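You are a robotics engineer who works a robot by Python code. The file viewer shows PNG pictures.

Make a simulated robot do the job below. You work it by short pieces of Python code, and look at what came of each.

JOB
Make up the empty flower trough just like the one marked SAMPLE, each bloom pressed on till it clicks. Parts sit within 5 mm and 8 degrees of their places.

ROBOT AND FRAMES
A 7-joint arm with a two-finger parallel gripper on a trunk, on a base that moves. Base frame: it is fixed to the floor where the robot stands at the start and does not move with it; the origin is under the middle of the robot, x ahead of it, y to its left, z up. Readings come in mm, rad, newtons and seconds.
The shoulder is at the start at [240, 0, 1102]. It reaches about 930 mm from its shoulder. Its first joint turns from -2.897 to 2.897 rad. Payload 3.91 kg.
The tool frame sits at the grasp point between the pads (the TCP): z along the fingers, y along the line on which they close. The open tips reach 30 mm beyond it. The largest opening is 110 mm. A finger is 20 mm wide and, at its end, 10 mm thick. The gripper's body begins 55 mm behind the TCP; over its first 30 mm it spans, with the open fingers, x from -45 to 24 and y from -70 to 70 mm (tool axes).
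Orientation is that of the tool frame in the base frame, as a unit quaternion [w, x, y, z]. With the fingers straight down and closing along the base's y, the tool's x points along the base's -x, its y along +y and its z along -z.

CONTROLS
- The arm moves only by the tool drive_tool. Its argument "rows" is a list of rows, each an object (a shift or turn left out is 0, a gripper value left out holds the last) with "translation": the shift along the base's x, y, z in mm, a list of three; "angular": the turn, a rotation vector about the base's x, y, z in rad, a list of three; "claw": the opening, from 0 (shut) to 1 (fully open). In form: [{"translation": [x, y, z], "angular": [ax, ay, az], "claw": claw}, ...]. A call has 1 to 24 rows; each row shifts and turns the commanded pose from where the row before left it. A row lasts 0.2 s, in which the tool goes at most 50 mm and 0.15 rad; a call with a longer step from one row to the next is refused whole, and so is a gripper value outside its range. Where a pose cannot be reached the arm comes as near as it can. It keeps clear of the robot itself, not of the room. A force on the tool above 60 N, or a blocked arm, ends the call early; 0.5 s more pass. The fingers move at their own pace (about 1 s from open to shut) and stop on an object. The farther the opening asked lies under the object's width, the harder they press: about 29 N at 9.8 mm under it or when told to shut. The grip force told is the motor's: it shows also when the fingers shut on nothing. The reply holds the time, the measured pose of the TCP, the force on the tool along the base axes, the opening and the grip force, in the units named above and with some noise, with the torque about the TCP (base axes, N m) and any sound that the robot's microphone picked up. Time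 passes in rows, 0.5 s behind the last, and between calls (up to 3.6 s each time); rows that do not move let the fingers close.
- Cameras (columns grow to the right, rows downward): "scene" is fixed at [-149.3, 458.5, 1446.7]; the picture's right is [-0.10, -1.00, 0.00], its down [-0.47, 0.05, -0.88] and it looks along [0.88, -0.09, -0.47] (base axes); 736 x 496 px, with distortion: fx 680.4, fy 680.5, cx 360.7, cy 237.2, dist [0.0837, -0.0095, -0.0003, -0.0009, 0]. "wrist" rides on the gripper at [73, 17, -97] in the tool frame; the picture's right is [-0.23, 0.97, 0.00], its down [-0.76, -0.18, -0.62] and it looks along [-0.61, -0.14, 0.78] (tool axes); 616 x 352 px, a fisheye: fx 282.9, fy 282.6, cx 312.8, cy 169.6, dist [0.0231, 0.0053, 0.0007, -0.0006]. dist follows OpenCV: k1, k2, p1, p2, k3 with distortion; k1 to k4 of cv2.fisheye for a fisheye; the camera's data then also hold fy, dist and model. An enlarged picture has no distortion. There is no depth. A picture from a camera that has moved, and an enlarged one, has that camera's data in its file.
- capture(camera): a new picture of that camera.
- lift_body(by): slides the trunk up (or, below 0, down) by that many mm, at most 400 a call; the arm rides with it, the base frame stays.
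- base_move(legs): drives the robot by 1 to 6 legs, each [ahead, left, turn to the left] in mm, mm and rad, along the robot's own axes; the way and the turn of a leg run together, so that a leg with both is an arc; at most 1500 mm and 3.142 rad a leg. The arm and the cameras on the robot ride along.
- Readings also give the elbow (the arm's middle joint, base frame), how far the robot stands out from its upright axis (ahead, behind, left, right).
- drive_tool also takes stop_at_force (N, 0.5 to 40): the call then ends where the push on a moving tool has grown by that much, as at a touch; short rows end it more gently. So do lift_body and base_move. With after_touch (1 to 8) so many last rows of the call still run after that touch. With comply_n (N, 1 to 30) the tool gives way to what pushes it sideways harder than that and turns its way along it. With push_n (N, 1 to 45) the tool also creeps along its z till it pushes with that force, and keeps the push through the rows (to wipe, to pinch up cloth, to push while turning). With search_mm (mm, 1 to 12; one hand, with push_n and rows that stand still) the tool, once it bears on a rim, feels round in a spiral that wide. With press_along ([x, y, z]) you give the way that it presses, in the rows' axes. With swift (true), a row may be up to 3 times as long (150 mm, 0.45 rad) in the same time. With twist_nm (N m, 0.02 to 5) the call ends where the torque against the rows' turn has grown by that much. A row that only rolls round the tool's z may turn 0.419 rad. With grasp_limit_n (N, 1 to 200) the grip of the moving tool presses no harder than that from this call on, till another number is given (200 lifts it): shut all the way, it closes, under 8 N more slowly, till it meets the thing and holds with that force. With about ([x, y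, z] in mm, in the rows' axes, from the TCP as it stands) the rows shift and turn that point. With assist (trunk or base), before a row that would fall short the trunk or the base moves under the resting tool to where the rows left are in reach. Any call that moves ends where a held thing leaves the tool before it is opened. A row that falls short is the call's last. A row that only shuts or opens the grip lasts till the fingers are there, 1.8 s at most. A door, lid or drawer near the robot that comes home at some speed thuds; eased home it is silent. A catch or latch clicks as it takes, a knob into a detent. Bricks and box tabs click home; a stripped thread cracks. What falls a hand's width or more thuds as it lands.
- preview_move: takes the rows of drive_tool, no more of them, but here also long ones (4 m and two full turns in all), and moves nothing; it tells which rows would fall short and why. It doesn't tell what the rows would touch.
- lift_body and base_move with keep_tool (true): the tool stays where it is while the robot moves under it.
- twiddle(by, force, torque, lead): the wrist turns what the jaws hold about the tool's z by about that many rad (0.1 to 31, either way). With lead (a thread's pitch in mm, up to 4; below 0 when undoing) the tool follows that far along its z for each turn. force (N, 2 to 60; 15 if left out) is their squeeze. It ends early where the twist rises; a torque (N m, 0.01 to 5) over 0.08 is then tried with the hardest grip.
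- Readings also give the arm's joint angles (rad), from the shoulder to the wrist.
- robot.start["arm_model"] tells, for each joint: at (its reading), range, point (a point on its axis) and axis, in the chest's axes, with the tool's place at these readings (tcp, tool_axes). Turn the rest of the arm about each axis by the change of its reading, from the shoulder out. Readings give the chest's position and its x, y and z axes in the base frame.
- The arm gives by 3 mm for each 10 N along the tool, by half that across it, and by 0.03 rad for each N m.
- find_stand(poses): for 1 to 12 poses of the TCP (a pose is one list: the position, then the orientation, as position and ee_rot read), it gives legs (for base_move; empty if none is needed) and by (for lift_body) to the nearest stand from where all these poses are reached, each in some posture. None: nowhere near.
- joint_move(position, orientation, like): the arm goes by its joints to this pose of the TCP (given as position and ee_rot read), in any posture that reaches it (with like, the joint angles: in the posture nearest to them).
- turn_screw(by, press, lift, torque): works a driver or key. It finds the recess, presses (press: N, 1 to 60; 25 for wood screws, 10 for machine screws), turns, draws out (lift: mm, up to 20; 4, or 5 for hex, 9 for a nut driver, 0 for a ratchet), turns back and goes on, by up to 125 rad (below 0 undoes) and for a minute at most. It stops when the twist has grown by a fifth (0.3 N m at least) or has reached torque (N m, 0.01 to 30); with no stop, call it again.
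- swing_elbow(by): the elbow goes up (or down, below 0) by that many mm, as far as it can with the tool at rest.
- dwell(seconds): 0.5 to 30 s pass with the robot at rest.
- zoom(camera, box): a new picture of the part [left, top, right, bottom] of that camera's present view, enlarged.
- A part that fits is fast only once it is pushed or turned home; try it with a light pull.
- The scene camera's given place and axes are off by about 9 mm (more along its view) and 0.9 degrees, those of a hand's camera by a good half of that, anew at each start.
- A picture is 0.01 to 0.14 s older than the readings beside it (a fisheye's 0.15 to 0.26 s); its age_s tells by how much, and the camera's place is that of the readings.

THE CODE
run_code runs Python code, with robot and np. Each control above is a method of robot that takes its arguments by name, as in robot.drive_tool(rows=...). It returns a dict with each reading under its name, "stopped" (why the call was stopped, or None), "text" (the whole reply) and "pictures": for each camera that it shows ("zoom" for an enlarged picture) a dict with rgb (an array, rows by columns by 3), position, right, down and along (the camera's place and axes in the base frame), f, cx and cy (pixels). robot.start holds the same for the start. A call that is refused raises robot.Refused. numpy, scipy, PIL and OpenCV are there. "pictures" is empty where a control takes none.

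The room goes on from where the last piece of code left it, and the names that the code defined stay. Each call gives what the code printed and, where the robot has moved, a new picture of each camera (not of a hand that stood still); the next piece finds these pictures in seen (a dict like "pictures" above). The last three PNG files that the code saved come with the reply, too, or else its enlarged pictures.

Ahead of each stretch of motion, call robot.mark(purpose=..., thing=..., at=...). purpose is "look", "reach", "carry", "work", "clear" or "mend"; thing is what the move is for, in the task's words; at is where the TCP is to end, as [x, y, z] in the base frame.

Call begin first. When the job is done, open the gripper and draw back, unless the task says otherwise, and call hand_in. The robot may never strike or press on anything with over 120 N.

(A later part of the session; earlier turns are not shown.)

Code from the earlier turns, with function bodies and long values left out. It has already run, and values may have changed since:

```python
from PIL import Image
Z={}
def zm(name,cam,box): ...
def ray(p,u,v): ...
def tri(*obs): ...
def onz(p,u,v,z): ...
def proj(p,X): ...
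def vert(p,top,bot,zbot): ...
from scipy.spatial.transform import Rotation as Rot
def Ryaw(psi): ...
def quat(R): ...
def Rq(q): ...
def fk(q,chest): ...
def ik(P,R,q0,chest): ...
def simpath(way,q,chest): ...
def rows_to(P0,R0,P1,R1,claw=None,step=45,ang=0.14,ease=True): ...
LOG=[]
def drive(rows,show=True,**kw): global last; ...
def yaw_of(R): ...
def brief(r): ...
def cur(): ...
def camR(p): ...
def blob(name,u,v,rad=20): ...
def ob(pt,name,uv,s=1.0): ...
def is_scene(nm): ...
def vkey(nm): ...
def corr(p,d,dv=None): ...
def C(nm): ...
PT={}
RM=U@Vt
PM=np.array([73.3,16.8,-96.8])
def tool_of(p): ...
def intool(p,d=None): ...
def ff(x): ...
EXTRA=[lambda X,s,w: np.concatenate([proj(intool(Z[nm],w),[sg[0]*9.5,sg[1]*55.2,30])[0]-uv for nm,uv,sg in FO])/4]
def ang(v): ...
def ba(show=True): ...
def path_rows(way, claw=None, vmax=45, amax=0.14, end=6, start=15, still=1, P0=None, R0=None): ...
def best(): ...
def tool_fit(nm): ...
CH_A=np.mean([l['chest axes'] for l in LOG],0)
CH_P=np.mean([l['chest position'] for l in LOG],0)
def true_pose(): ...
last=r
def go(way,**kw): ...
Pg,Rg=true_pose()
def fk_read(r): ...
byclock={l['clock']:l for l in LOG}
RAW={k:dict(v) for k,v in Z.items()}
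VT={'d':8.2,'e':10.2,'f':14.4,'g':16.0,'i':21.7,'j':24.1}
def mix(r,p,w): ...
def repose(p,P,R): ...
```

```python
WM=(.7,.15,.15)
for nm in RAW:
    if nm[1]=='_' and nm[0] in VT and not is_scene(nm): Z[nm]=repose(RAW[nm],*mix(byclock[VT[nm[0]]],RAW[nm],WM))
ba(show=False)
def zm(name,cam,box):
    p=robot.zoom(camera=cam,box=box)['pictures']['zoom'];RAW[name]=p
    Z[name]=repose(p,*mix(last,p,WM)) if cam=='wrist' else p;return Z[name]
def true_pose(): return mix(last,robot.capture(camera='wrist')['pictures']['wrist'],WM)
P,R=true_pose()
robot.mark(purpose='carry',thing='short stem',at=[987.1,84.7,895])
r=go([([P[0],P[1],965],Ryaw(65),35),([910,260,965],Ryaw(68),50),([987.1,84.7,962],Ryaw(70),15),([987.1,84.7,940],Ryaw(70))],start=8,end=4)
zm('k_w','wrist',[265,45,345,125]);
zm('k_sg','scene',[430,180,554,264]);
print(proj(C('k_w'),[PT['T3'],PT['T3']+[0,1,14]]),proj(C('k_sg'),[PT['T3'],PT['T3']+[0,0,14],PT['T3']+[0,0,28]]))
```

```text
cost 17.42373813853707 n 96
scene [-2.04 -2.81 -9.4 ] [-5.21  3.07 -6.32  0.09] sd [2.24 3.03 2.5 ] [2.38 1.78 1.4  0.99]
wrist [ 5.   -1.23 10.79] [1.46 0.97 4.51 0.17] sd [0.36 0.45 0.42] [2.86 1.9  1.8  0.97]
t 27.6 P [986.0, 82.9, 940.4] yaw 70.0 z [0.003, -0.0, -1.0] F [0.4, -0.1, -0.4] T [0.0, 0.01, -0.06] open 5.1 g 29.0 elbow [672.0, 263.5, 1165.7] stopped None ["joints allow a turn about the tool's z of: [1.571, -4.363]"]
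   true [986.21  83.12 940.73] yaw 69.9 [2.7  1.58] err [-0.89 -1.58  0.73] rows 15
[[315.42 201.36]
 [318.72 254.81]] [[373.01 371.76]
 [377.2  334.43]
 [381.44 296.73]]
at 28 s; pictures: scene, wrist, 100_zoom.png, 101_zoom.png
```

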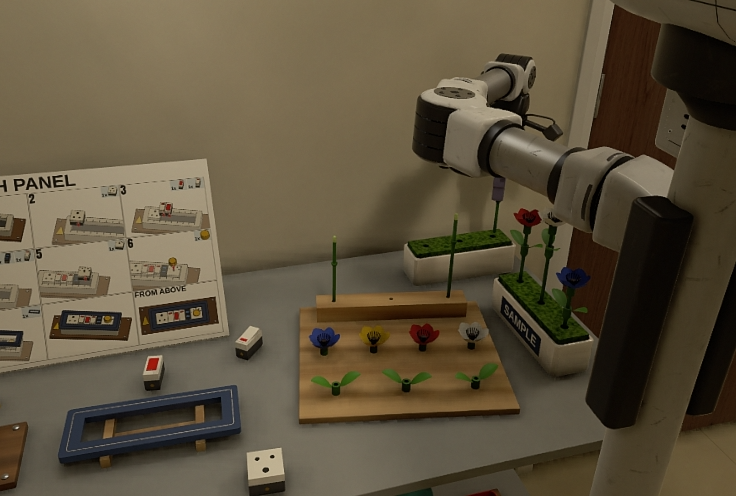

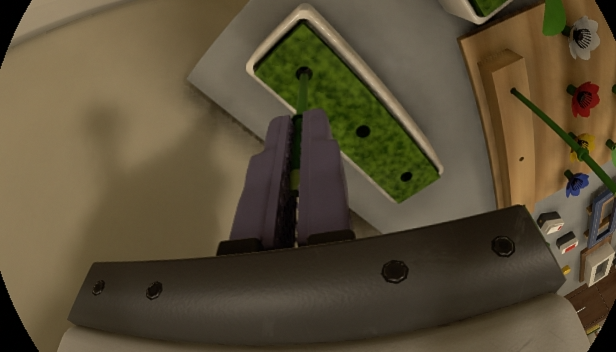

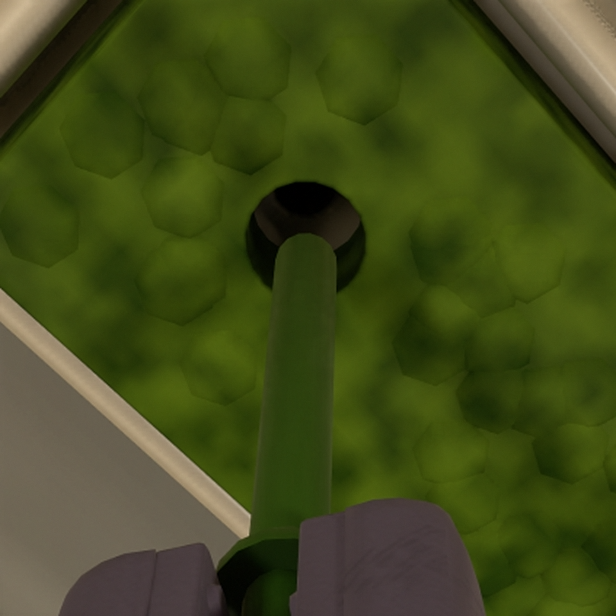

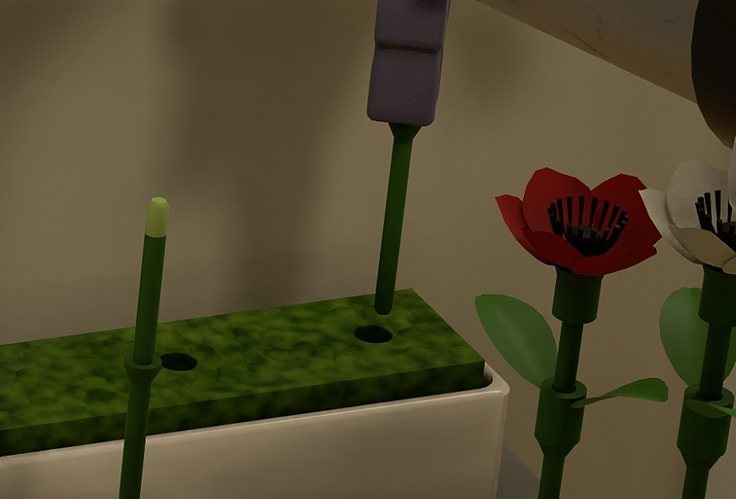

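```python
zm('k_tr','wrist',[335,105,445,215]);
zm('k_bk','wrist',[470,40,560,180]);
print(proj(C('k_tr'),[PT['N1'],PT['N2']]),proj(C('k_bk'),[PT[k] for k in ('Bt','Bs','Kfr','Knr')]))
P,R=tool_of(Z['k_w']);print(proj(C('k_sg'),[P+R@np.array([a*9.5,b,30]) for b in (2.7,12.5) for a in (-1,1)]))
X,e=tri((C('k_w'),305,255),(C('k_sg'),383.5,312));print(X,e,R.T@(X-P))
print(onz(C('k_w'),306,186,812.3),onz(C('k_w'),306,239,826.3))
```

```text
[[392.79 407.76]
 [162.1  177.58]] [[244.55 282.78]
 [267.77 536.77]
 [149.1  226.07]
 [328.88 136.01]]
[[378.05 102.11]
 [438.43 108.93]
 [375.42 114.74]
 [436.19 121.65]]
[986.78  83.07 834.47] [0.49, 0.49] [  0.11  -0.34 106.27]
[987.04  82.78 812.3 ] [987.29  83.63 826.3 ]
at 28 s; pictures: 103_zoom.png, 104_zoom.png
```

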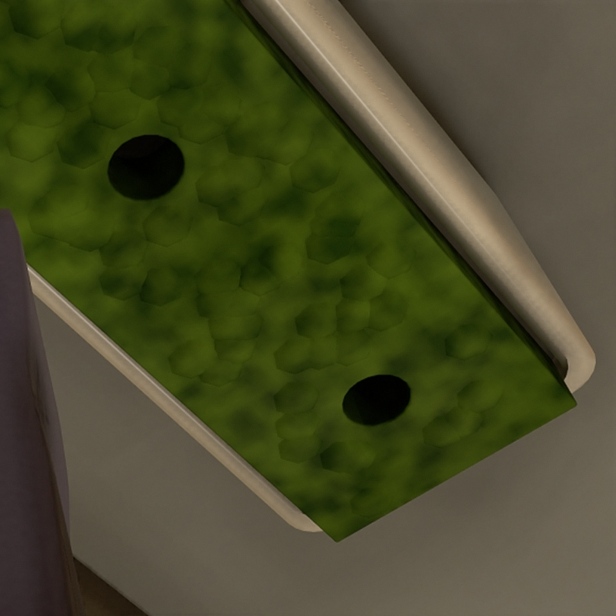

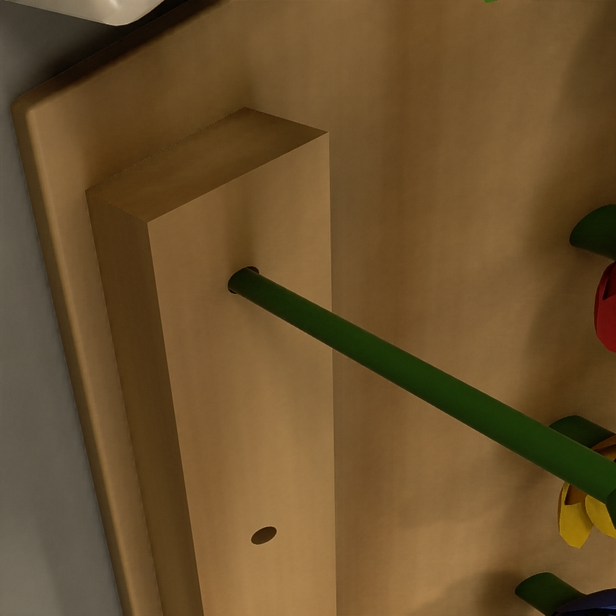

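```python
for pt,nm,uv,s in [('N1','k_tr',(376.5,399.5),1.5),('N2','k_tr',(146,167),1.5),('N3','k_w',(306,239),2),('N3','h_sg',(561.5,156),1),('N3','k_sg',(373,333.5),1),('T3','k_w',(306,186),3),
 ('Bt','k_bk',(243.5,280),1.5),('Bs','k_bk',(263.5,535),1),('Kfr','k_bk',(149,223),1.5),('Knr','k_bk',(329,132),1.5),('ft1','k_w',(305,255),4),('ft1','k_sg',(383.5,312),1.5)]: ob(pt,nm,uv,s)
EXTRA.append(lambda X,s,w: np.array([X['N1'][2]-X['N3'][2],X['N2'][2]-X['N3'][2]])/0.3)
ba(show=['T1','T2','T3','N1','N2','N3','ft1','S1'])
Pf,Rf=tool_fit('k_w');print(Pf,Rf[:2,2]*1000,Rf.T@(PT['ft1']-Pf))
```

```text
cost 25.056712816226874 n 108
scene [ -2.92  -3.83 -11.83] [-6.08  3.86 -5.35 -0.01] sd [2.12 2.96 2.18] [2.32 1.66 1.19 0.99]
wrist [ 5.02 -1.35 10.63] [0.52 1.04 3.89 0.24] sd [0.33 0.42 0.42] [2.59 1.71 1.67 0.97]
[ 335.1 -237.5 1180.7] [0.15 0.17 0.13] [ 0.61 -0.67  0.56]
[ 715.2  -56.2 1181.9] [ 0.3  -1.48  1.14] [-3.93  1.53  0.41]
[ 777.5  248.  1028.9] [ 0.33 -0.44 -0.44] [1.05 0.45 0.6 ]
[778.8 249.4 972.9] [-0.32  0.03  0.05] [-0.06 -0.87 -0.08]
[ 907.1   60.9 1136.3] [ 3.03 -3.91 -2.6 ] [-9.06 -5.83  5.91]
[ 945.    19.9 1037.3] [0.25 0.41 0.14] [-1.46  1.33 -1.26]
[960.1 321.9 945.5] [-0.3  -0.23  0.16] [ 0.38 -1.14 -0.42]
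[960.2 315.2 893.4] [-0.26 -0.2   0.03] [ 0.46 -0.56  0.03]
[971.9  77.5 963.7] [ 0.22  0.13 -0.31] [-0.27  1.13  0.63]
N1 [961.31 222.52 825.75] [0.43 0.37 0.49]
N2 [974.56 153.83 825.65] [0.44 0.4  0.5 ]
N3 [987.65  84.94 825.66] [0.49 0.43 0.5 ]
S1 [821.91  82.14 825.64] [0.59 0.45 0.58]
T1 [961.71 221.27 811.81] [0.4  0.33 0.47]
T2 [974.39 152.6  811.81] [0.45 0.37 0.48]
T3 [987.13  83.93 811.8 ] [0.51 0.43 0.48]
ft1 [986.46  83.24 834.69] [0.62 0.52 0.79]
[986.17  83.79 940.99] [3.29 2.94] [  0.83  -0.24 106.29]
at 28 s; pictures: none, as the robot has not moved
```

```python
rows=[{'translation':[0.35,0.3,-5]}]*2+[{'translation':[0,0,-5]}]*9
r=drive(rows,stop_at_force=4)
P,R=true_pose();print(P,R[:2,2]*1000,'foot',P+R@np.array([0.7,-0.25,106.3]))
zm('l_w','wrist',[265,55,345,135]);
zm('l_sg','scene',[430,180,554,264]);
```

```text
t 30.1 P [987.8, 84.8, 885.3] yaw 70.0 z [0.002, 0.004, -1.0] F [-0.6, -0.9, 0.5] T [-0.08, 0.01, -0.01] open 5.1 g 29.6 elbow [673.5, 258.4, 1135.6] stopped None ["joints allow a turn about the tool's z of: [1.571, -4.363]"]
[987.73  85.14 885.  ] [2.63 3.97] foot [988.    84.82 778.69]
at 30 s; pictures: scene, wrist, 107_zoom.png, 108_zoom.png
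```

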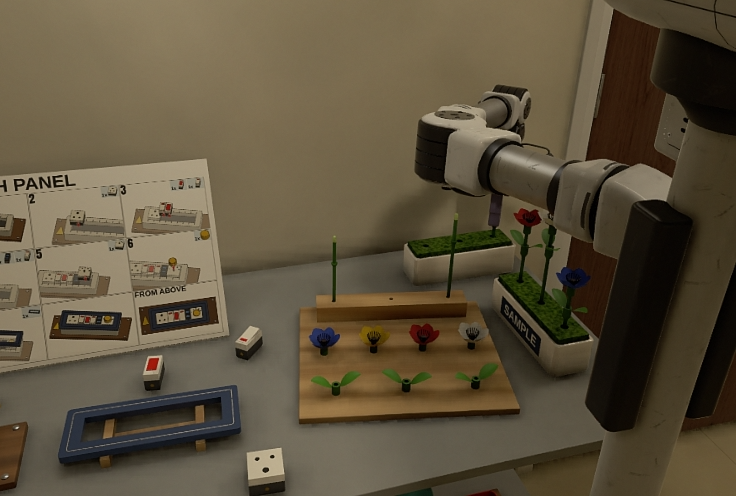

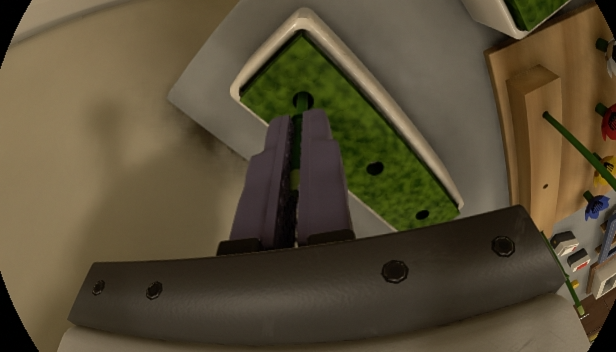

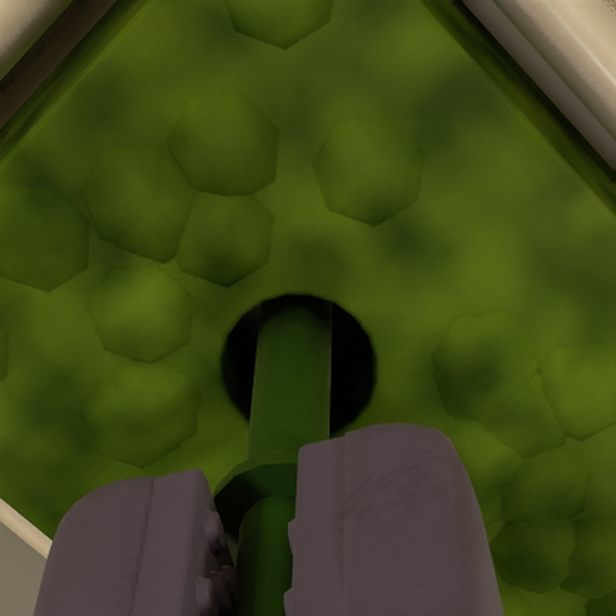

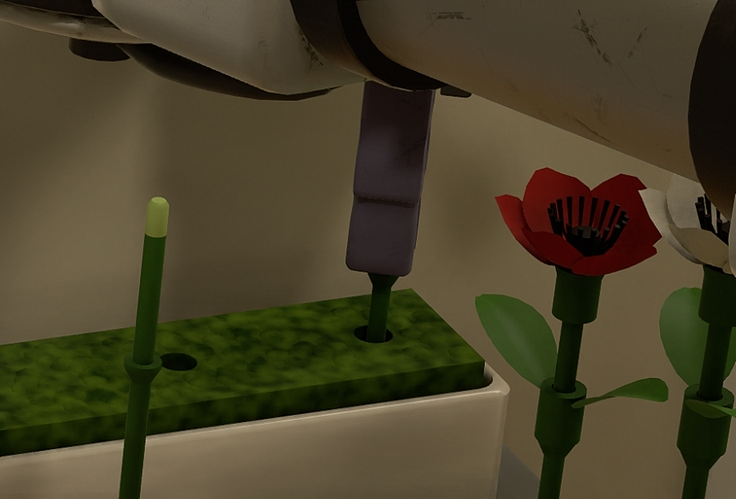

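```python
r=drive([{'translation':[-0.1,-0.1,-2.5]}]*5,stop_at_force=5)
P,R=true_pose();print(P,R[:2,2]*1000,'foot',P+R@np.array([0.7,-0.25,106.3]))
print('S3',onz(C('s_bot'),336,415,825.7),PT['S1'],PT['S2'])
for nm,o in {'white sleeve top':[('s_top',368,285),('a_white',247,187)],'red sleeve top':[('s_top',219,277),('a_rw',154,340)],'white dome':[('s_top',396,113),('a_white',288,381)],'red dome':[('s_top',243,117),('a_rw',143,464),('b_right',203,46)],'blue dome':[('s_bot',387,133),('a_blue',339,405)],
 'W small':[('s_top',433,291),('a_white',530,124)],'W big':[('s_top',345,173),('a_rw',219,328)],'R small':[('s_top',325,288),('a_rw',237,250)],'R big':[('s_top',130,183),('b_right',17,153)],'B big':[('s_bot',263,187),('a_blue',163,508)],'B small':[('s_bot',472,329),('a_blue',438,175)]}.items():
    print(nm,tri(*[(C(a),u,v) for a,u,v in o]))
print('blue sleeve top',vert(C('s_bot'),(356,302),(336,415),825.7))
def crop(nm,box,s=3,name='crop.png',gam=0.7):
    im=Image.fromarray((255*(Z[nm]['rgb']/255.)**gam).astype(np.uint8)).crop(box);im=im.resize((im.width*s,im.height*s),Image.LANCZOS);im.save(name)
crop('s_top',(110,150,450,370),3,'c1.png');crop('a_rw',(60,130,600,420),2,'c2.png')
```

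```text
t 31.5 P [987.4, 84.4, 882.4] yaw 70.0 z [0.004, 0.008, -1.0] F [0.1, -0.7, 1.0] T [-0.05, -0.03, 0.0] open 5.1 g 28.8 elbow [669.1, 257.6, 1134.5] stopped stopped in row 4: the force on the tool changed by as much as was asked; the commanded pose now lies on the row's line, as far along as the tool got ["joints allow a turn about the tool's z of: [1.571, -4.363]", "stopped in row 4: the force on the tool changed by as much as was asked; the commanded pose now lies on the row's line, as far along as the tool got"]
[987.15  84.33 880.7 ] [4.03 5.4 ] foot [987.57  84.16 774.4 ]
S3 [685.29  54.1  825.7 ] [821.91  82.14 825.64] [753.48  68.04 825.64]
white sleeve top (array([753.45,  68.36, 931.13]), [0.12, 0.12])
red sleeve top (array([821.73,  82.14, 896.4 ]), [0.03, 0.03])
white dome (array([753.26,  68.17, 981.34]), [0.1, 0.1])
red dome (array([821.78,  81.77, 946.42]), [0.25, 0.28, 0.08])
blue dome (array([684.93,  54.26, 911.57]), [0.05, 0.05])
W small (array([715.92,  68.93, 951.28]), [1.62, 1.62])
W big (array([790.17,  63.76, 944.77]), [0.18, 0.18])
R small (array([787.05,  65.93, 911.62]), [0.35, 0.35])
R big (array([854.48,  99.48, 909.63]), [0.2, 0.2])
B big (array([719.78,  68.26, 874.23]), [0.03, 0.03])
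B small (array([650.47,  40.45, 875.71]), [0.33, 0.33])
blue sleeve top (array([685.29,  54.1 , 825.7 ]), array([685.32,  54.17, 860.78]))
at 32 s; pictures: scene, wrist, c1.png, c2.png
```

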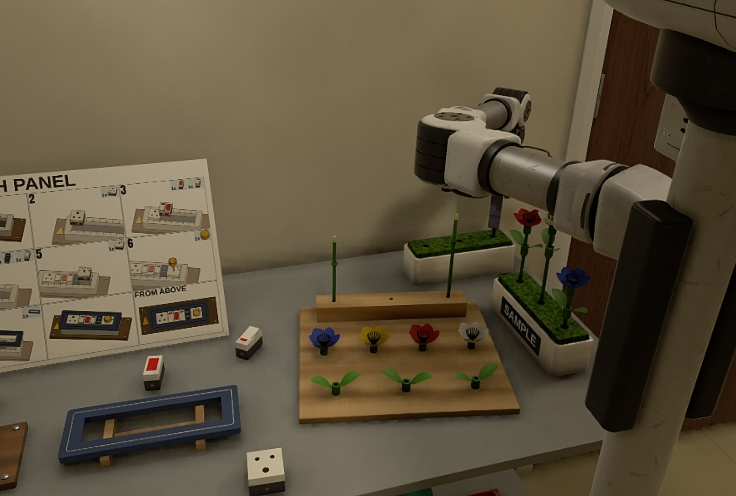

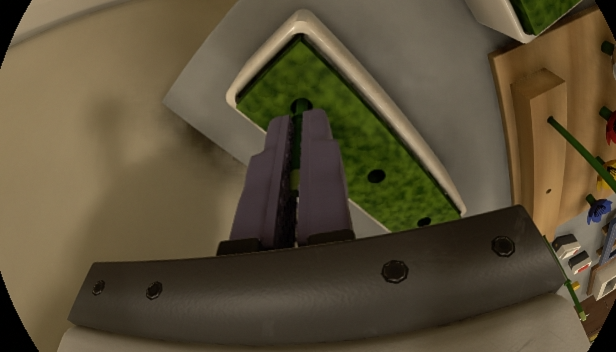

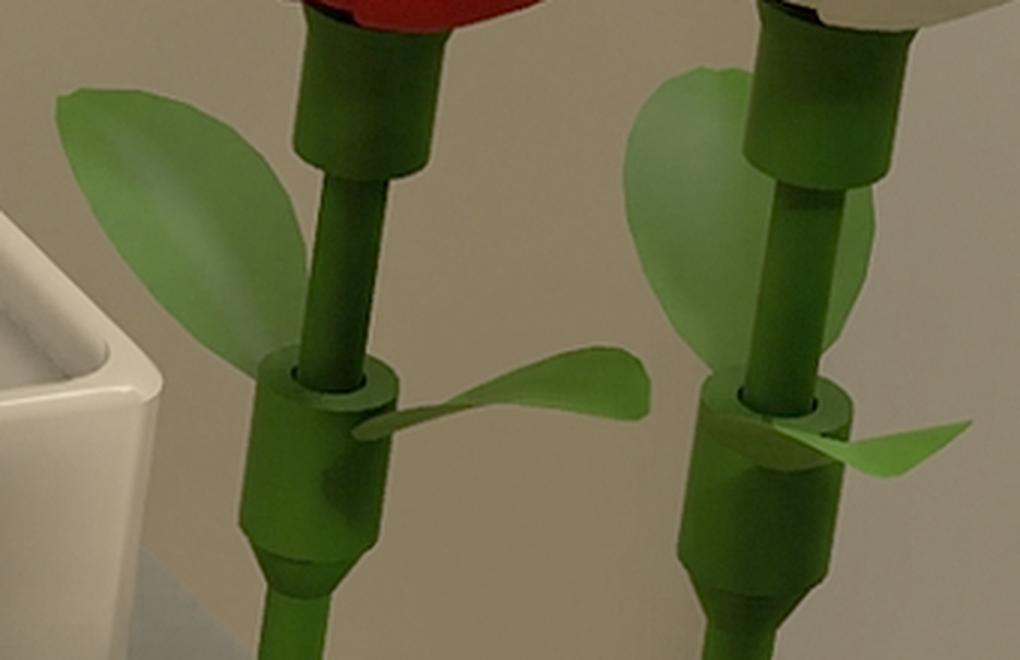

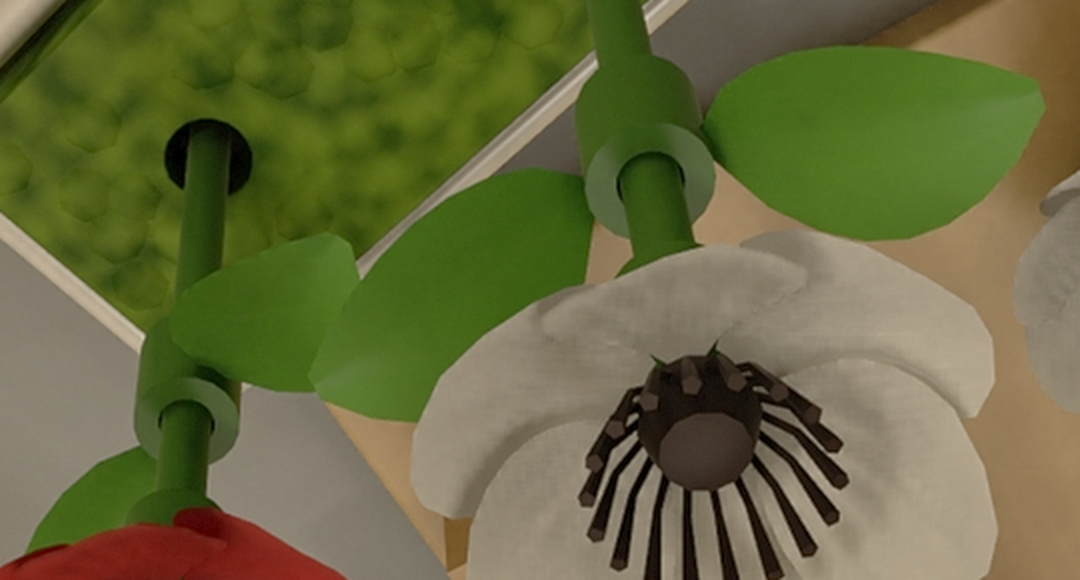

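```python
LA={}
for k,nm,a,b in [('L1','leaves',(58,346),(318,311)),('L2','leaves',(431,298),(692,322)),('L3','leaves2',(314,373),(551,308))]:
    A,B=onz(C(nm),*a,800.7),onz(C(nm),*b,800.7);LA[k]=ang(A-B);print(k,PT[k],A,B,(A+B)/2,LA[k],np.linalg.norm(A-B))
A,B=onz(C('a_white'),530,124,945.3),onz(C('a_rw'),219,326,945.3);print('white',ang(B-A),(A+B)/2)
P,R=true_pose()
robot.mark(purpose='clear',thing='short stem',at=[987,84,950])
r=drive([{'claw':0.22}],grasp_limit_n=15)
L=PT['L1'];a=LA['L1']
robot.mark(purpose='reach',thing='leaf pair',at=[L[0],L[1],805])
way=[([P[0],P[1],975],Ryaw(70),35),([830,305,975],Ryaw(85),80),([L[0],L[1],925],Ryaw(a),50),([L[0],L[1],845],Ryaw(a))]
rows=path_rows(way,P0=P,R0=R,claw=0.25,end=4);print(len(rows),robot.preview_move(rows=rows)['text'])
```

```text
L1 [625.65 417.   786.71] [620.26 453.55 800.7 ] [628.56 380.35 800.7 ] [624.41 416.95 800.7 ] 96.46406676493464 73.6647021070308
L2 [623.62 312.22 786.15] [631.28 348.02 800.7 ] [614.35 276.52 800.7 ] [622.81 312.27 800.7 ] 76.67896213031405 73.47842147904817
L3 [621.29 207.31 786.15] [609.33 242.74 800.7 ] [629.97 172.79 800.7 ] [619.65 207.76 800.7 ] 106.43732497159935 72.92775100264888
white -8.137223544071688 [753.4  68.5 945.3]
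t 32.3 P [987.4, 84.5, 882.3] yaw 70.0 z [0.004, 0.008, -1.0] F [-0.5, -0.2, 0.0] T [-0.01, -0.01, 0.0] open 24.1 g 0.0 elbow [669.1, 257.6, 1134.5] stopped None ['mean force: [0.08, -0.2, 0.49]', "joints allow a turn about the tool's z of: [1.571, -4.363]"]
20 every row is in reach
at 32 s; pictures: scene, wrist
```

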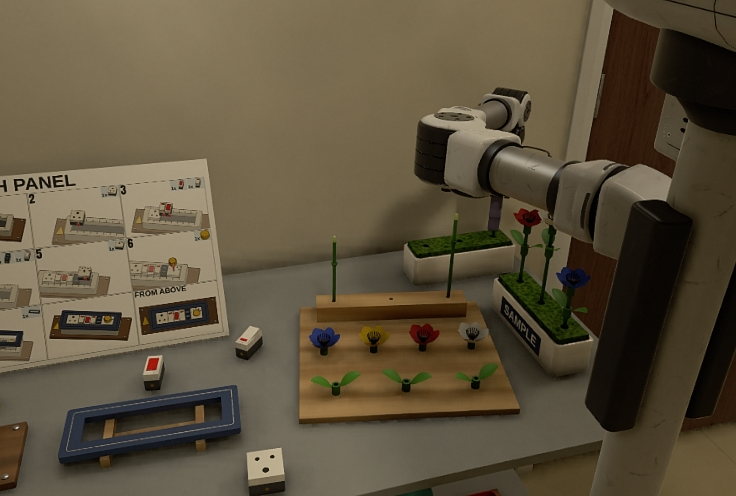

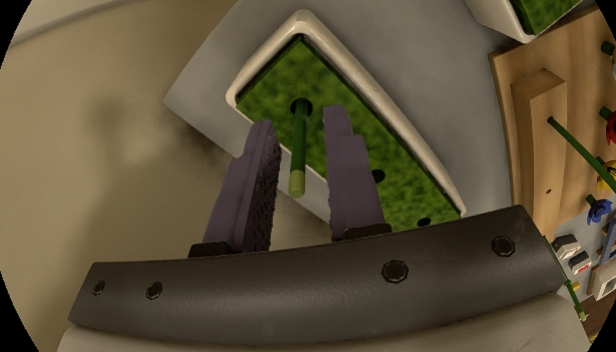

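```python
zm('m_w','wrist',[245,90,355,205]);
L=PT['L3'];a=LA['L3']
robot.mark(purpose='reach',thing='leaf pair',at=[L[0],L[1],805])
way=[([P[0],P[1],1010],Ryaw(70),55),([740,165,1010],Ryaw(95),60),([L[0],L[1],930],Ryaw(a),45),([L[0],L[1],845],Ryaw(a))]
rows=path_rows(way+[([L[0],L[1],805],Ryaw(a))],P0=P,R0=R,claw=0.25,end=4,still=0);t=robot.preview_move(rows=rows)['text'];print(len(rows),t)
assert t.startswith('every')
r=go(way,claw=0.25,end=4);print(r['joint angles'],r['chest position'])
zm('n_w','wrist',[230,30,380,180]);
zm('n_sg','scene',[430,180,554,264]);
print(proj(C('n_w'),PT['L3']))
```

```text
18 every row is in reach
t 36.3 P [620.8, 207.6, 843.8] yaw 106.4 z [-0.001, -0.002, -1.0] F [1.2, -0.6, 0.9] T [0.01, -0.01, 0.01] open 27.0 g 0.1 elbow [347.1, 432.1, 1128.5] stopped None ["joints allow a turn about the tool's z of: [2.618, -3.84]"]
   true [620.12 207.97 844.83] yaw 106.3 [-3.28 -3.01] err [-1.17  0.66 -0.17] rows 18
[-1.548, 1.515, 1.941, 2.445, 1.89, 1.381, 0.503] [263.6, 58.4, 1162.0]
[[296.45 328.73]]
at 36 s; pictures: scene, wrist, 117_zoom.png, 122_zoom.png, 123_zoom.png
```

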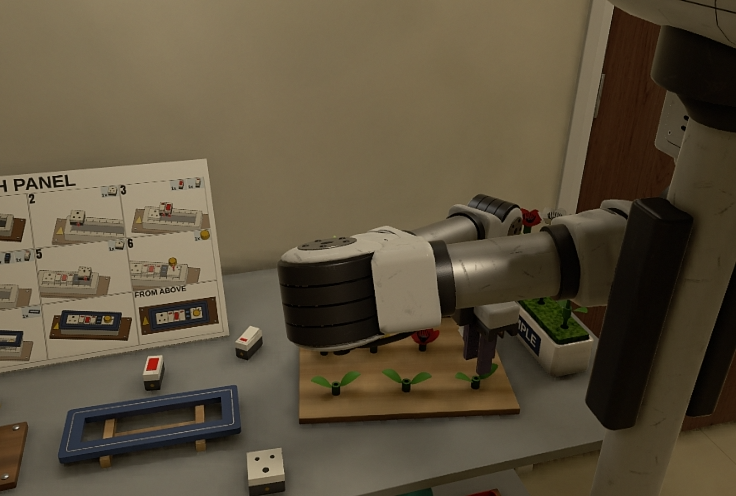

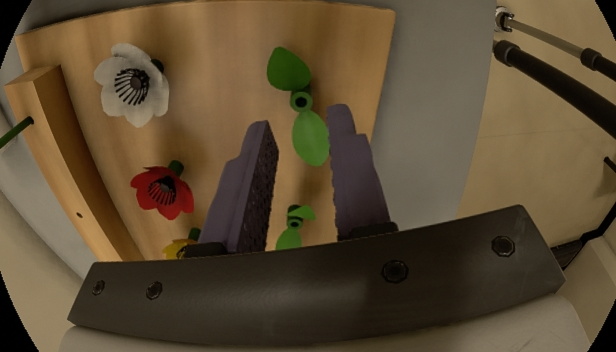

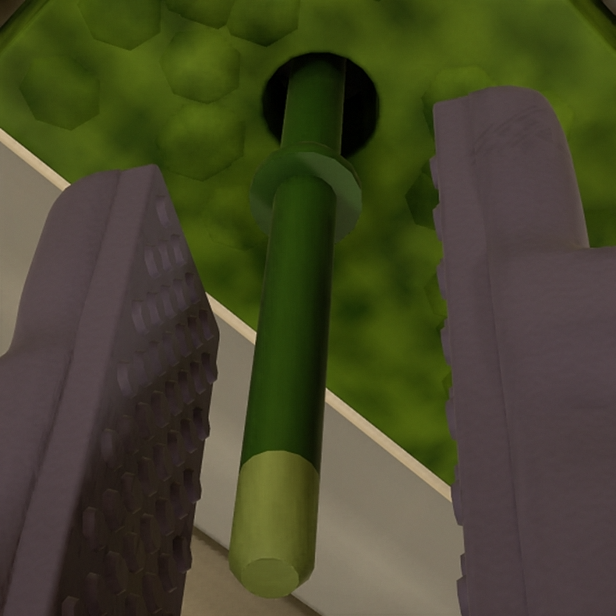

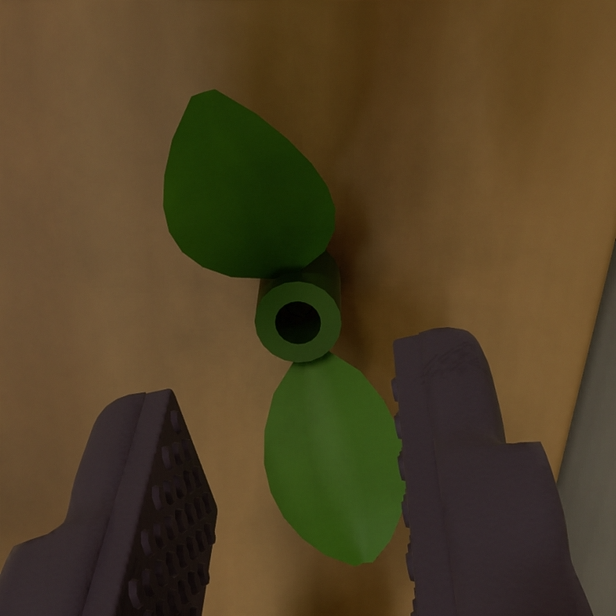

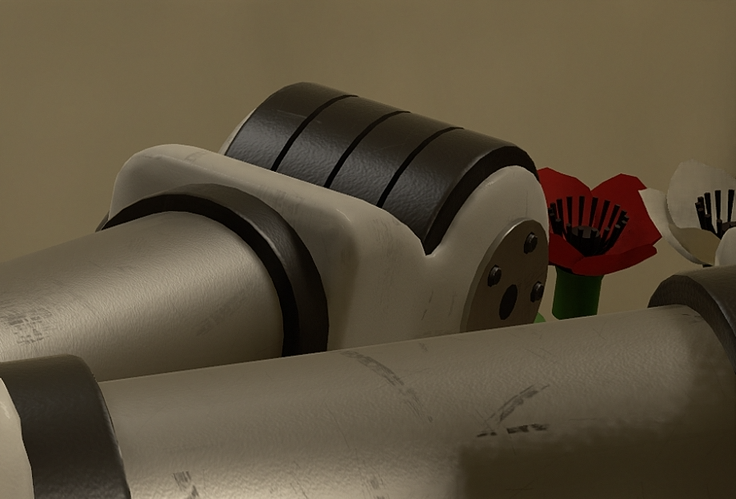

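```python
zm('n_wh','wrist',[90,38,178,130]);
zm('n_rd','wrist',[122,150,202,228]);
zm('n_sg','scene',[400,310,530,400]);
ob('L3','n_w',(298,322),1.2)
P,R=tool_of(Z['n_w'])
A,B=onz(C('n_w'),203,92,800.5),onz(C('n_w'),364,564,800.5);print(ang(B-A),(A+B)/2,onz(C('n_w'),298,322,786.2))
print(proj(C('n_wh'),PT['Fw']),proj(C('n_rd'),PT['Fr']))
print(proj(C('n_sg'),[P+R@np.array([a*9.5,b*(r['opening']/2+.2),30]) for b in (-1,1) for a in (-1,1)]))
print('stem tip',onz(C('m_w'),269,578,895.3),onz(C('m_w'),306,197,845.2),onz(C('m_w'),321,107,825.7))
```

```text
108.84243299045337 [621.09 205.79 800.5 ] [621.09 206.2  786.2 ]
[[366.69 349.26]] [[356.48 300.88]]
[[380.67 275.61]
 [442.35 259.2 ]
 [433.06 336.72]
 [495.79 319.56]]
stem tip [990.33  84.51 895.3 ] [988.73  83.84 845.2 ] [988.13  84.63 825.7 ]
at 36 s; pictures: 125_zoom.png, 126_zoom.png, 127_zoom.png
```

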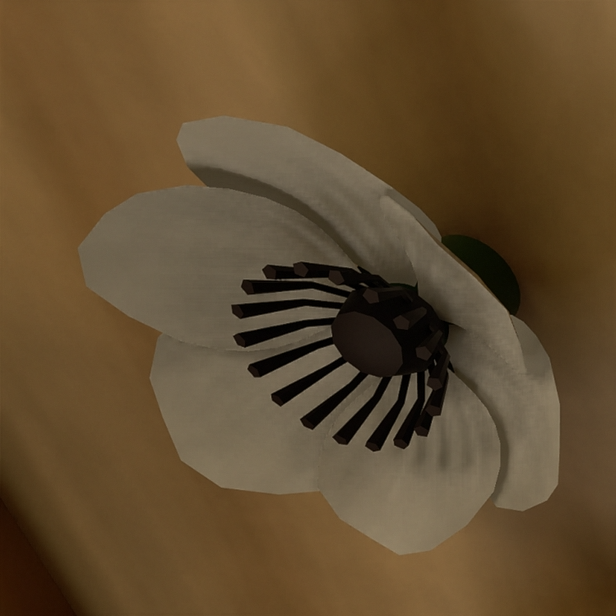

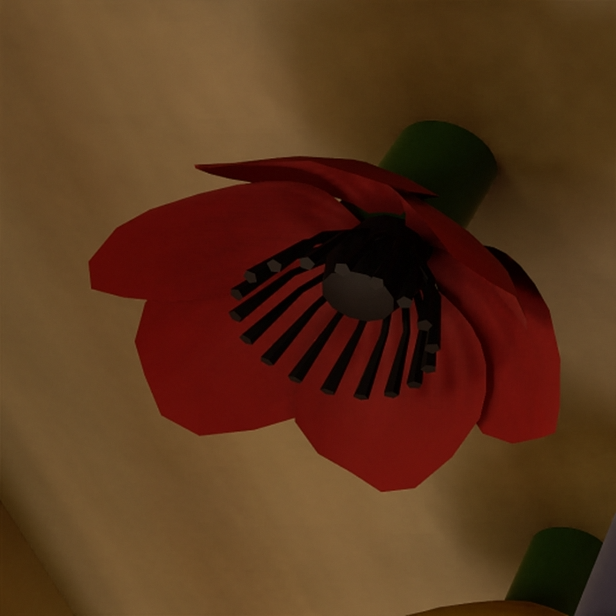

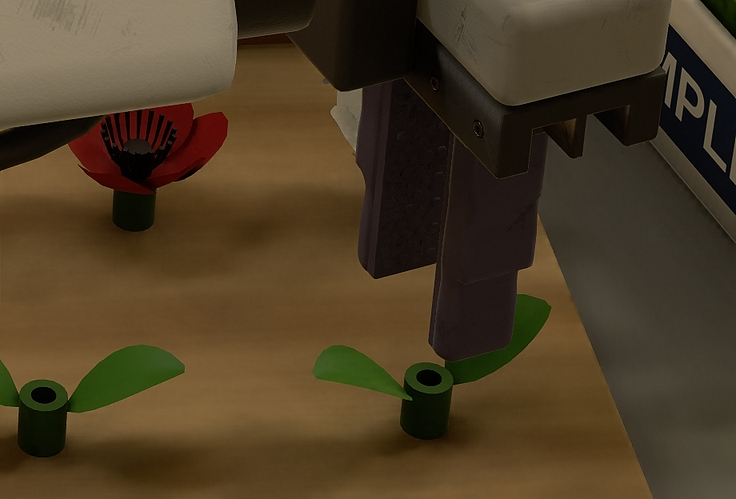

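```python
ob('Fw','n_wh',(367,342),3);ob('Fr','n_rd',(358,293),3)
r=go([([621.1,206.0,805.5],Ryaw(108.6))],claw=0.23,vmax=20,end=4,still=0)
r=drive([{'claw':0.0}],grasp_limit_n=20)
assert 10<r['opening']<15
P,R=true_pose();Pg1=P.copy();print(P,R[:2,2]*1000)
zm('o_w','wrist',[250,70,350,200]);
robot.mark(purpose='carry',thing='leaf pair',at=[989,84.3,864])
way=[([P[0],P[1],935],Ryaw(108.6),55),([735,170,1015],Ryaw(109),60),([990,84.5,1010],Ryaw(110.8),45),([990,84.5,940],Ryaw(110.8))]
r=go(way,end=4,start=8)
zm('p_w','wrist',[250,70,350,200]);
zm('p_sg','scene',[430,160,554,244]);
```

```text
t 37.6 P [622.8, 205.3, 806.6] yaw 108.6 z [-0.001, 0.006, -1.0] F [-0.6, 0.0, 0.1] T [-0.01, -0.01, 0.03] open 27.0 g 0.0 elbow [358.4, 431.6, 1106.5] stopped None ["joints allow a turn about the tool's z of: [2.967, -3.84]"]
   true [623.27 206.01 806.53] yaw 108.6 [1.45 5.36] err [2.17 0.01 1.03] rows 4
t 38.9 P [622.4, 205.0, 806.5] yaw 108.6 z [-0.005, 0.004, -1.0] F [-2.7, -1.4, -0.2] T [-0.04, 0.09, -0.03] open 12.1 g 15.4 elbow [357.3, 432.1, 1105.6] stopped None ['mean force: [-0.76, -0.17, -0.08]', "joints allow a turn about the tool's z of: [2.967, -3.84]"]
[622.99 205.15 806.58] [-2.62  4.34]
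t 42.9 P [990.8, 85.3, 939.6] yaw 110.8 z [0.01, 0.0, -1.0] F [-0.4, 0.5, -0.1] T [0.01, 0.04, -0.03] open 12.1 g 15.8 elbow [671.2, 260.8, 1166.1] stopped None ["joints allow a turn about the tool's z of: [2.269, -3.665]"]
   true [990.21  85.43 939.31] yaw 110.7 [10.32  0.9 ] err [ 0.21  0.93 -0.69] rows 19
at 43 s; pictures: scene, wrist, 133_zoom.png, 137_zoom.png, 138_zoom.png
```

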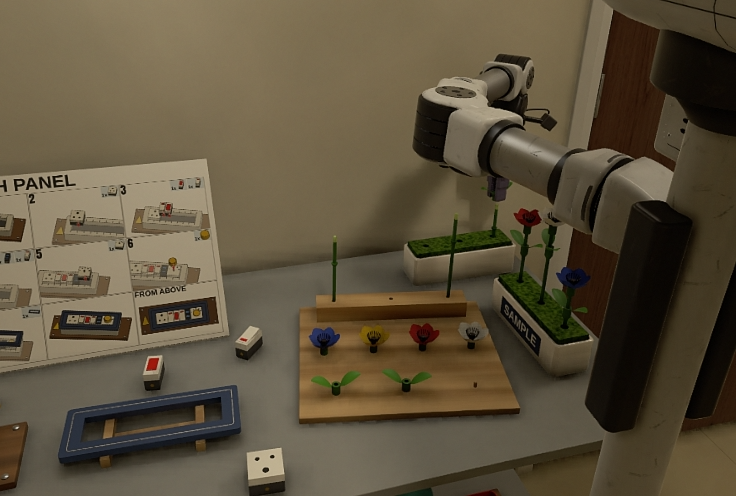

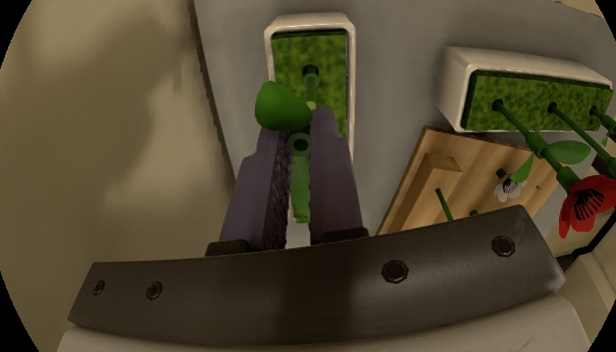

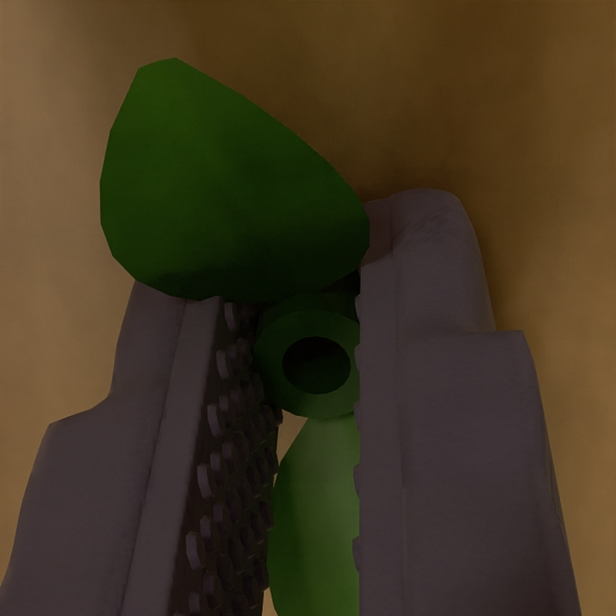

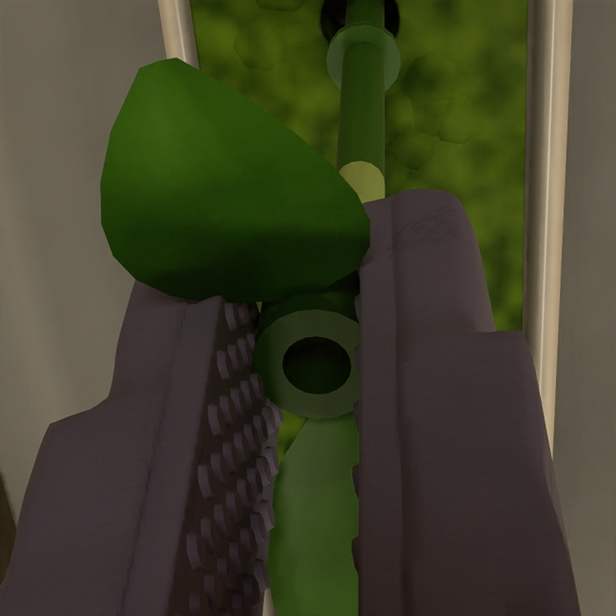

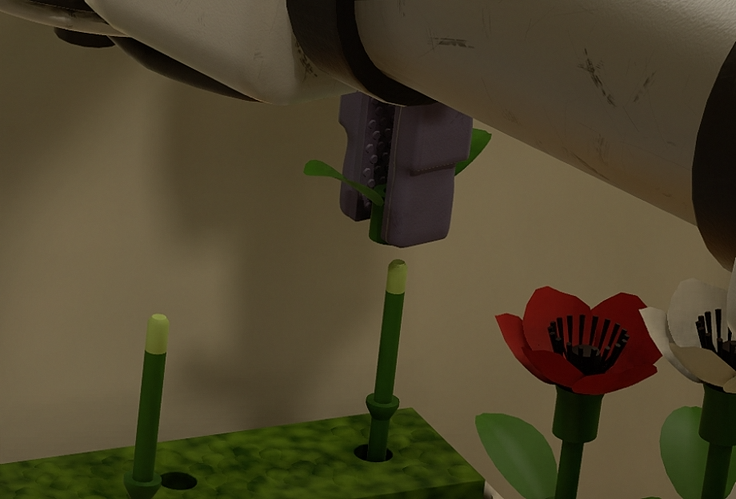

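```python
P,R=tool_of(Z['p_w']);it=intool(Z['p_w'])
sl=onz(it,316,365,20.4);print('sleeve in tool',sl,'leaf tip',onz(it,158,60,6),ang(onz(it,158,60,6)-sl))
sb=P+R@(sl+[0,0,16]);print('sleeve bottom',sb,proj(C('p_sg'),sb))
print('ring',tri((C('p_w'),361.5,184),(C('p_sg'),395.5,290)),'collar',tri((C('p_w'),363.5,60),(C('p_sg'),382,402)))
print('tip',tri((C('m_w'),269,578),(C('p_sg'),398,262.5)))
print(proj(C('p_sg'),[P+R@np.array([a*9.5,b*6.2,30]) for b in (-1,1) for a in (-1,1)]))
zm('p_w2','wrist',[280,50,340,120]);
crop('p_sg',(330,180,470,310),6,'c1.png',0.6);crop('p_w2',(0,0,616,616),1,'c2.png',0.7)
print(proj(C('p_w2'),PT['N3']))
```

```text
sleeve in tool [-2.08 -0.71 20.4 ] leaf tip [36.06 -2.41  6.  ] -2.548413467963086
sleeve bottom [990.52  87.67 902.91] [[386.65 237.16]]
ring (array([986.74,  83.71, 885.54]), [0.35, 0.35]) collar (array([986.84,  83.94, 844.81]), [0.39, 0.39])
tip (array([989.69,  83.85, 894.97]), [0.89, 0.89])
[[359.53 216.73]
 [407.94 205.87]
 [382.62 231.91]
 [431.26 220.88]]
[[309.49 215.98]]
at 43 s; pictures: c1.png, c2.png
```

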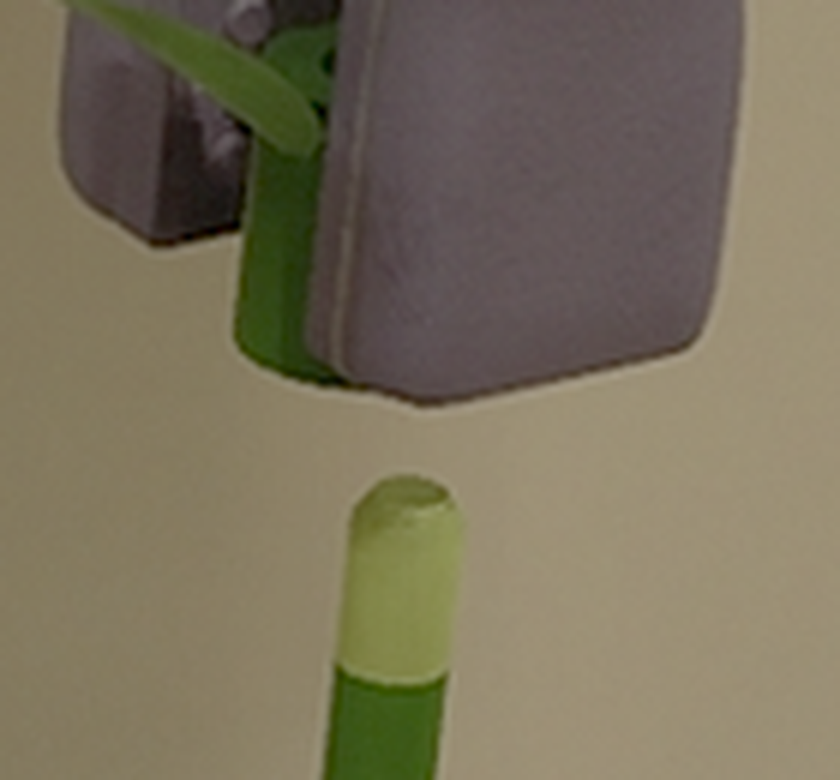

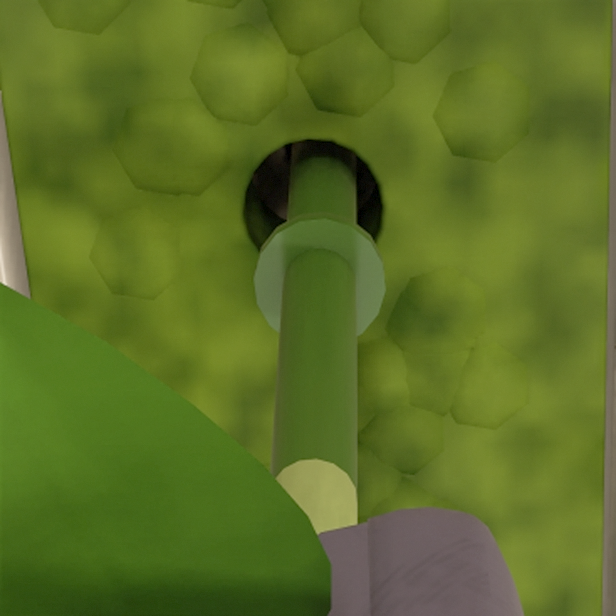

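```python
P,R=true_pose()
r=go([(P+[-3.35,-3.5,-5],Ryaw(109.5))],vmax=6,end=3,still=1)
zm('q_w','wrist',[250,70,350,200]);zm('q_sg','scene',[430,160,554,244]);
P,R=tool_of(Z['q_w']);sb=P+R@(sl+[0.6,0,16]);print('sleeve bottom',sb,proj(C('q_sg'),sb))
crop('q_sg',(330,180,470,310),6,'c1.png',0.6);crop('q_w',(0,0,616,616),1,'c2.png',0.7)
print(proj(C('q_w'),[[sb[0],sb[1],z] for z in (845,885.5)]))
```

```text
t 43.7 P [988.0, 82.8, 935.9] yaw 110.0 z [-0.002, -0.003, -1.0] F [0.3, -0.7, -0.2] T [0.03, 0.01, 0.01] open 12.1 g 15.4 elbow [672.3, 259.7, 1165.8] stopped None ["joints allow a turn about the tool's z of: [2.269, -3.665]"]
   true [987.05  81.67 935.08] yaw 109.8 [-3.2  -3.11] err [ 0.19 -0.26  0.78] rows 3
sleeve bottom [987.1   83.19 898.68] [[401.84 253.14]]
[[326.88  92.66]
 [321.03 224.54]]
at 44 s; pictures: scene, wrist, c1.png, c2.png
```

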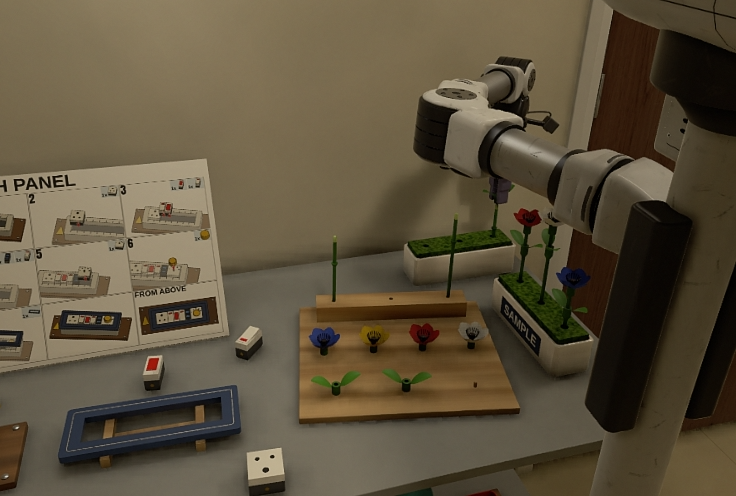

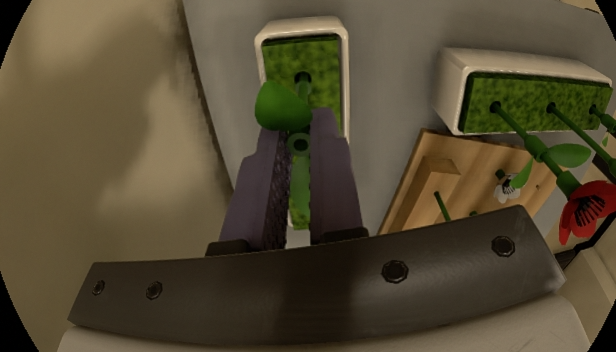

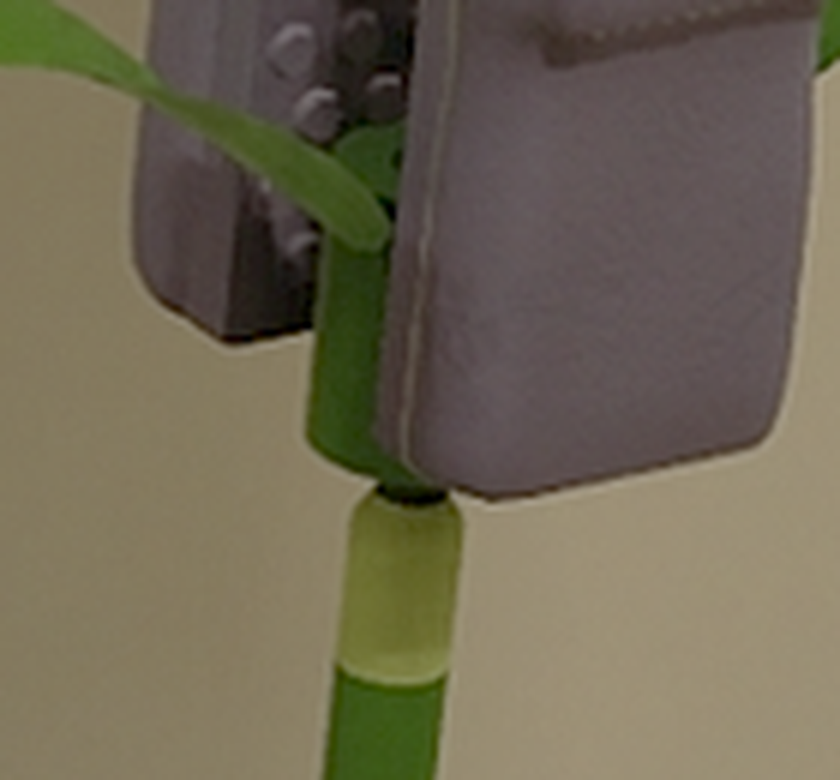

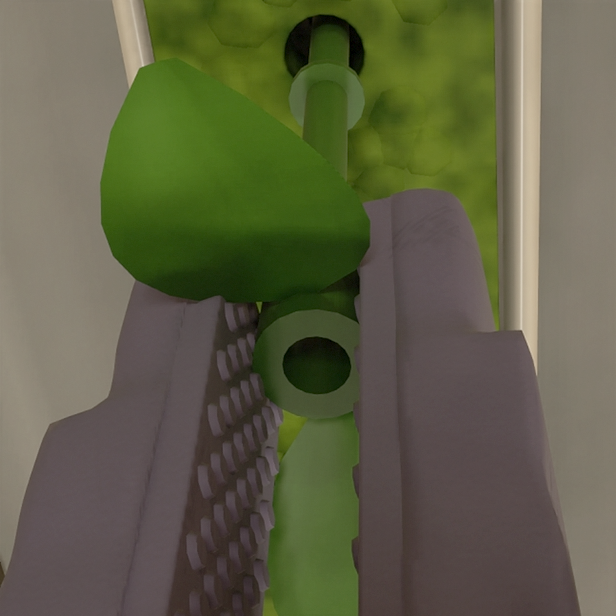

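```python
r=drive([{'translation':[-0.1,0.5,-4]}]+[{'translation':[0,0,-5]}]*9+[{'translation':[0,0,-3]},{'translation':[0,0,-2]},{'translation':[0,0,-1]},{}],stop_at_force=4)
P,R=true_pose();print(P,R[:2,2]*1000,'sleeve bottom',P+R@(sl+[0.6,0,16]))
zm('r_w','wrist',[240,70,360,220]);zm('r_sg','scene',[430,180,554,264]);
```

```text
t 47.1 P [986.2, 81.4, 882.0] yaw 109.8 z [-0.002, -0.003, -1.0] F [-0.4, -0.1, 1.2] T [-0.01, -0.04, -0.02] open 12.1 g 15.4 elbow [673.2, 255.5, 1138.2] stopped stopped in row 14: the force on the tool changed by as much as was asked; the commanded pose now lies on the row's line, as far along as the tool got ["joints allow a turn about the tool's z of: [2.269, -3.491]", "stopped in row 14: the force on the tool changed by as much as was asked; the commanded pose now lies on the row's line, as far along as the tool got"]
[986.79  82.16 881.65] [-2.   -2.95] sleeve bottom [986.89  83.69 845.24]
at 47 s; pictures: scene, wrist, 150_zoom.png, 151_zoom.png
```

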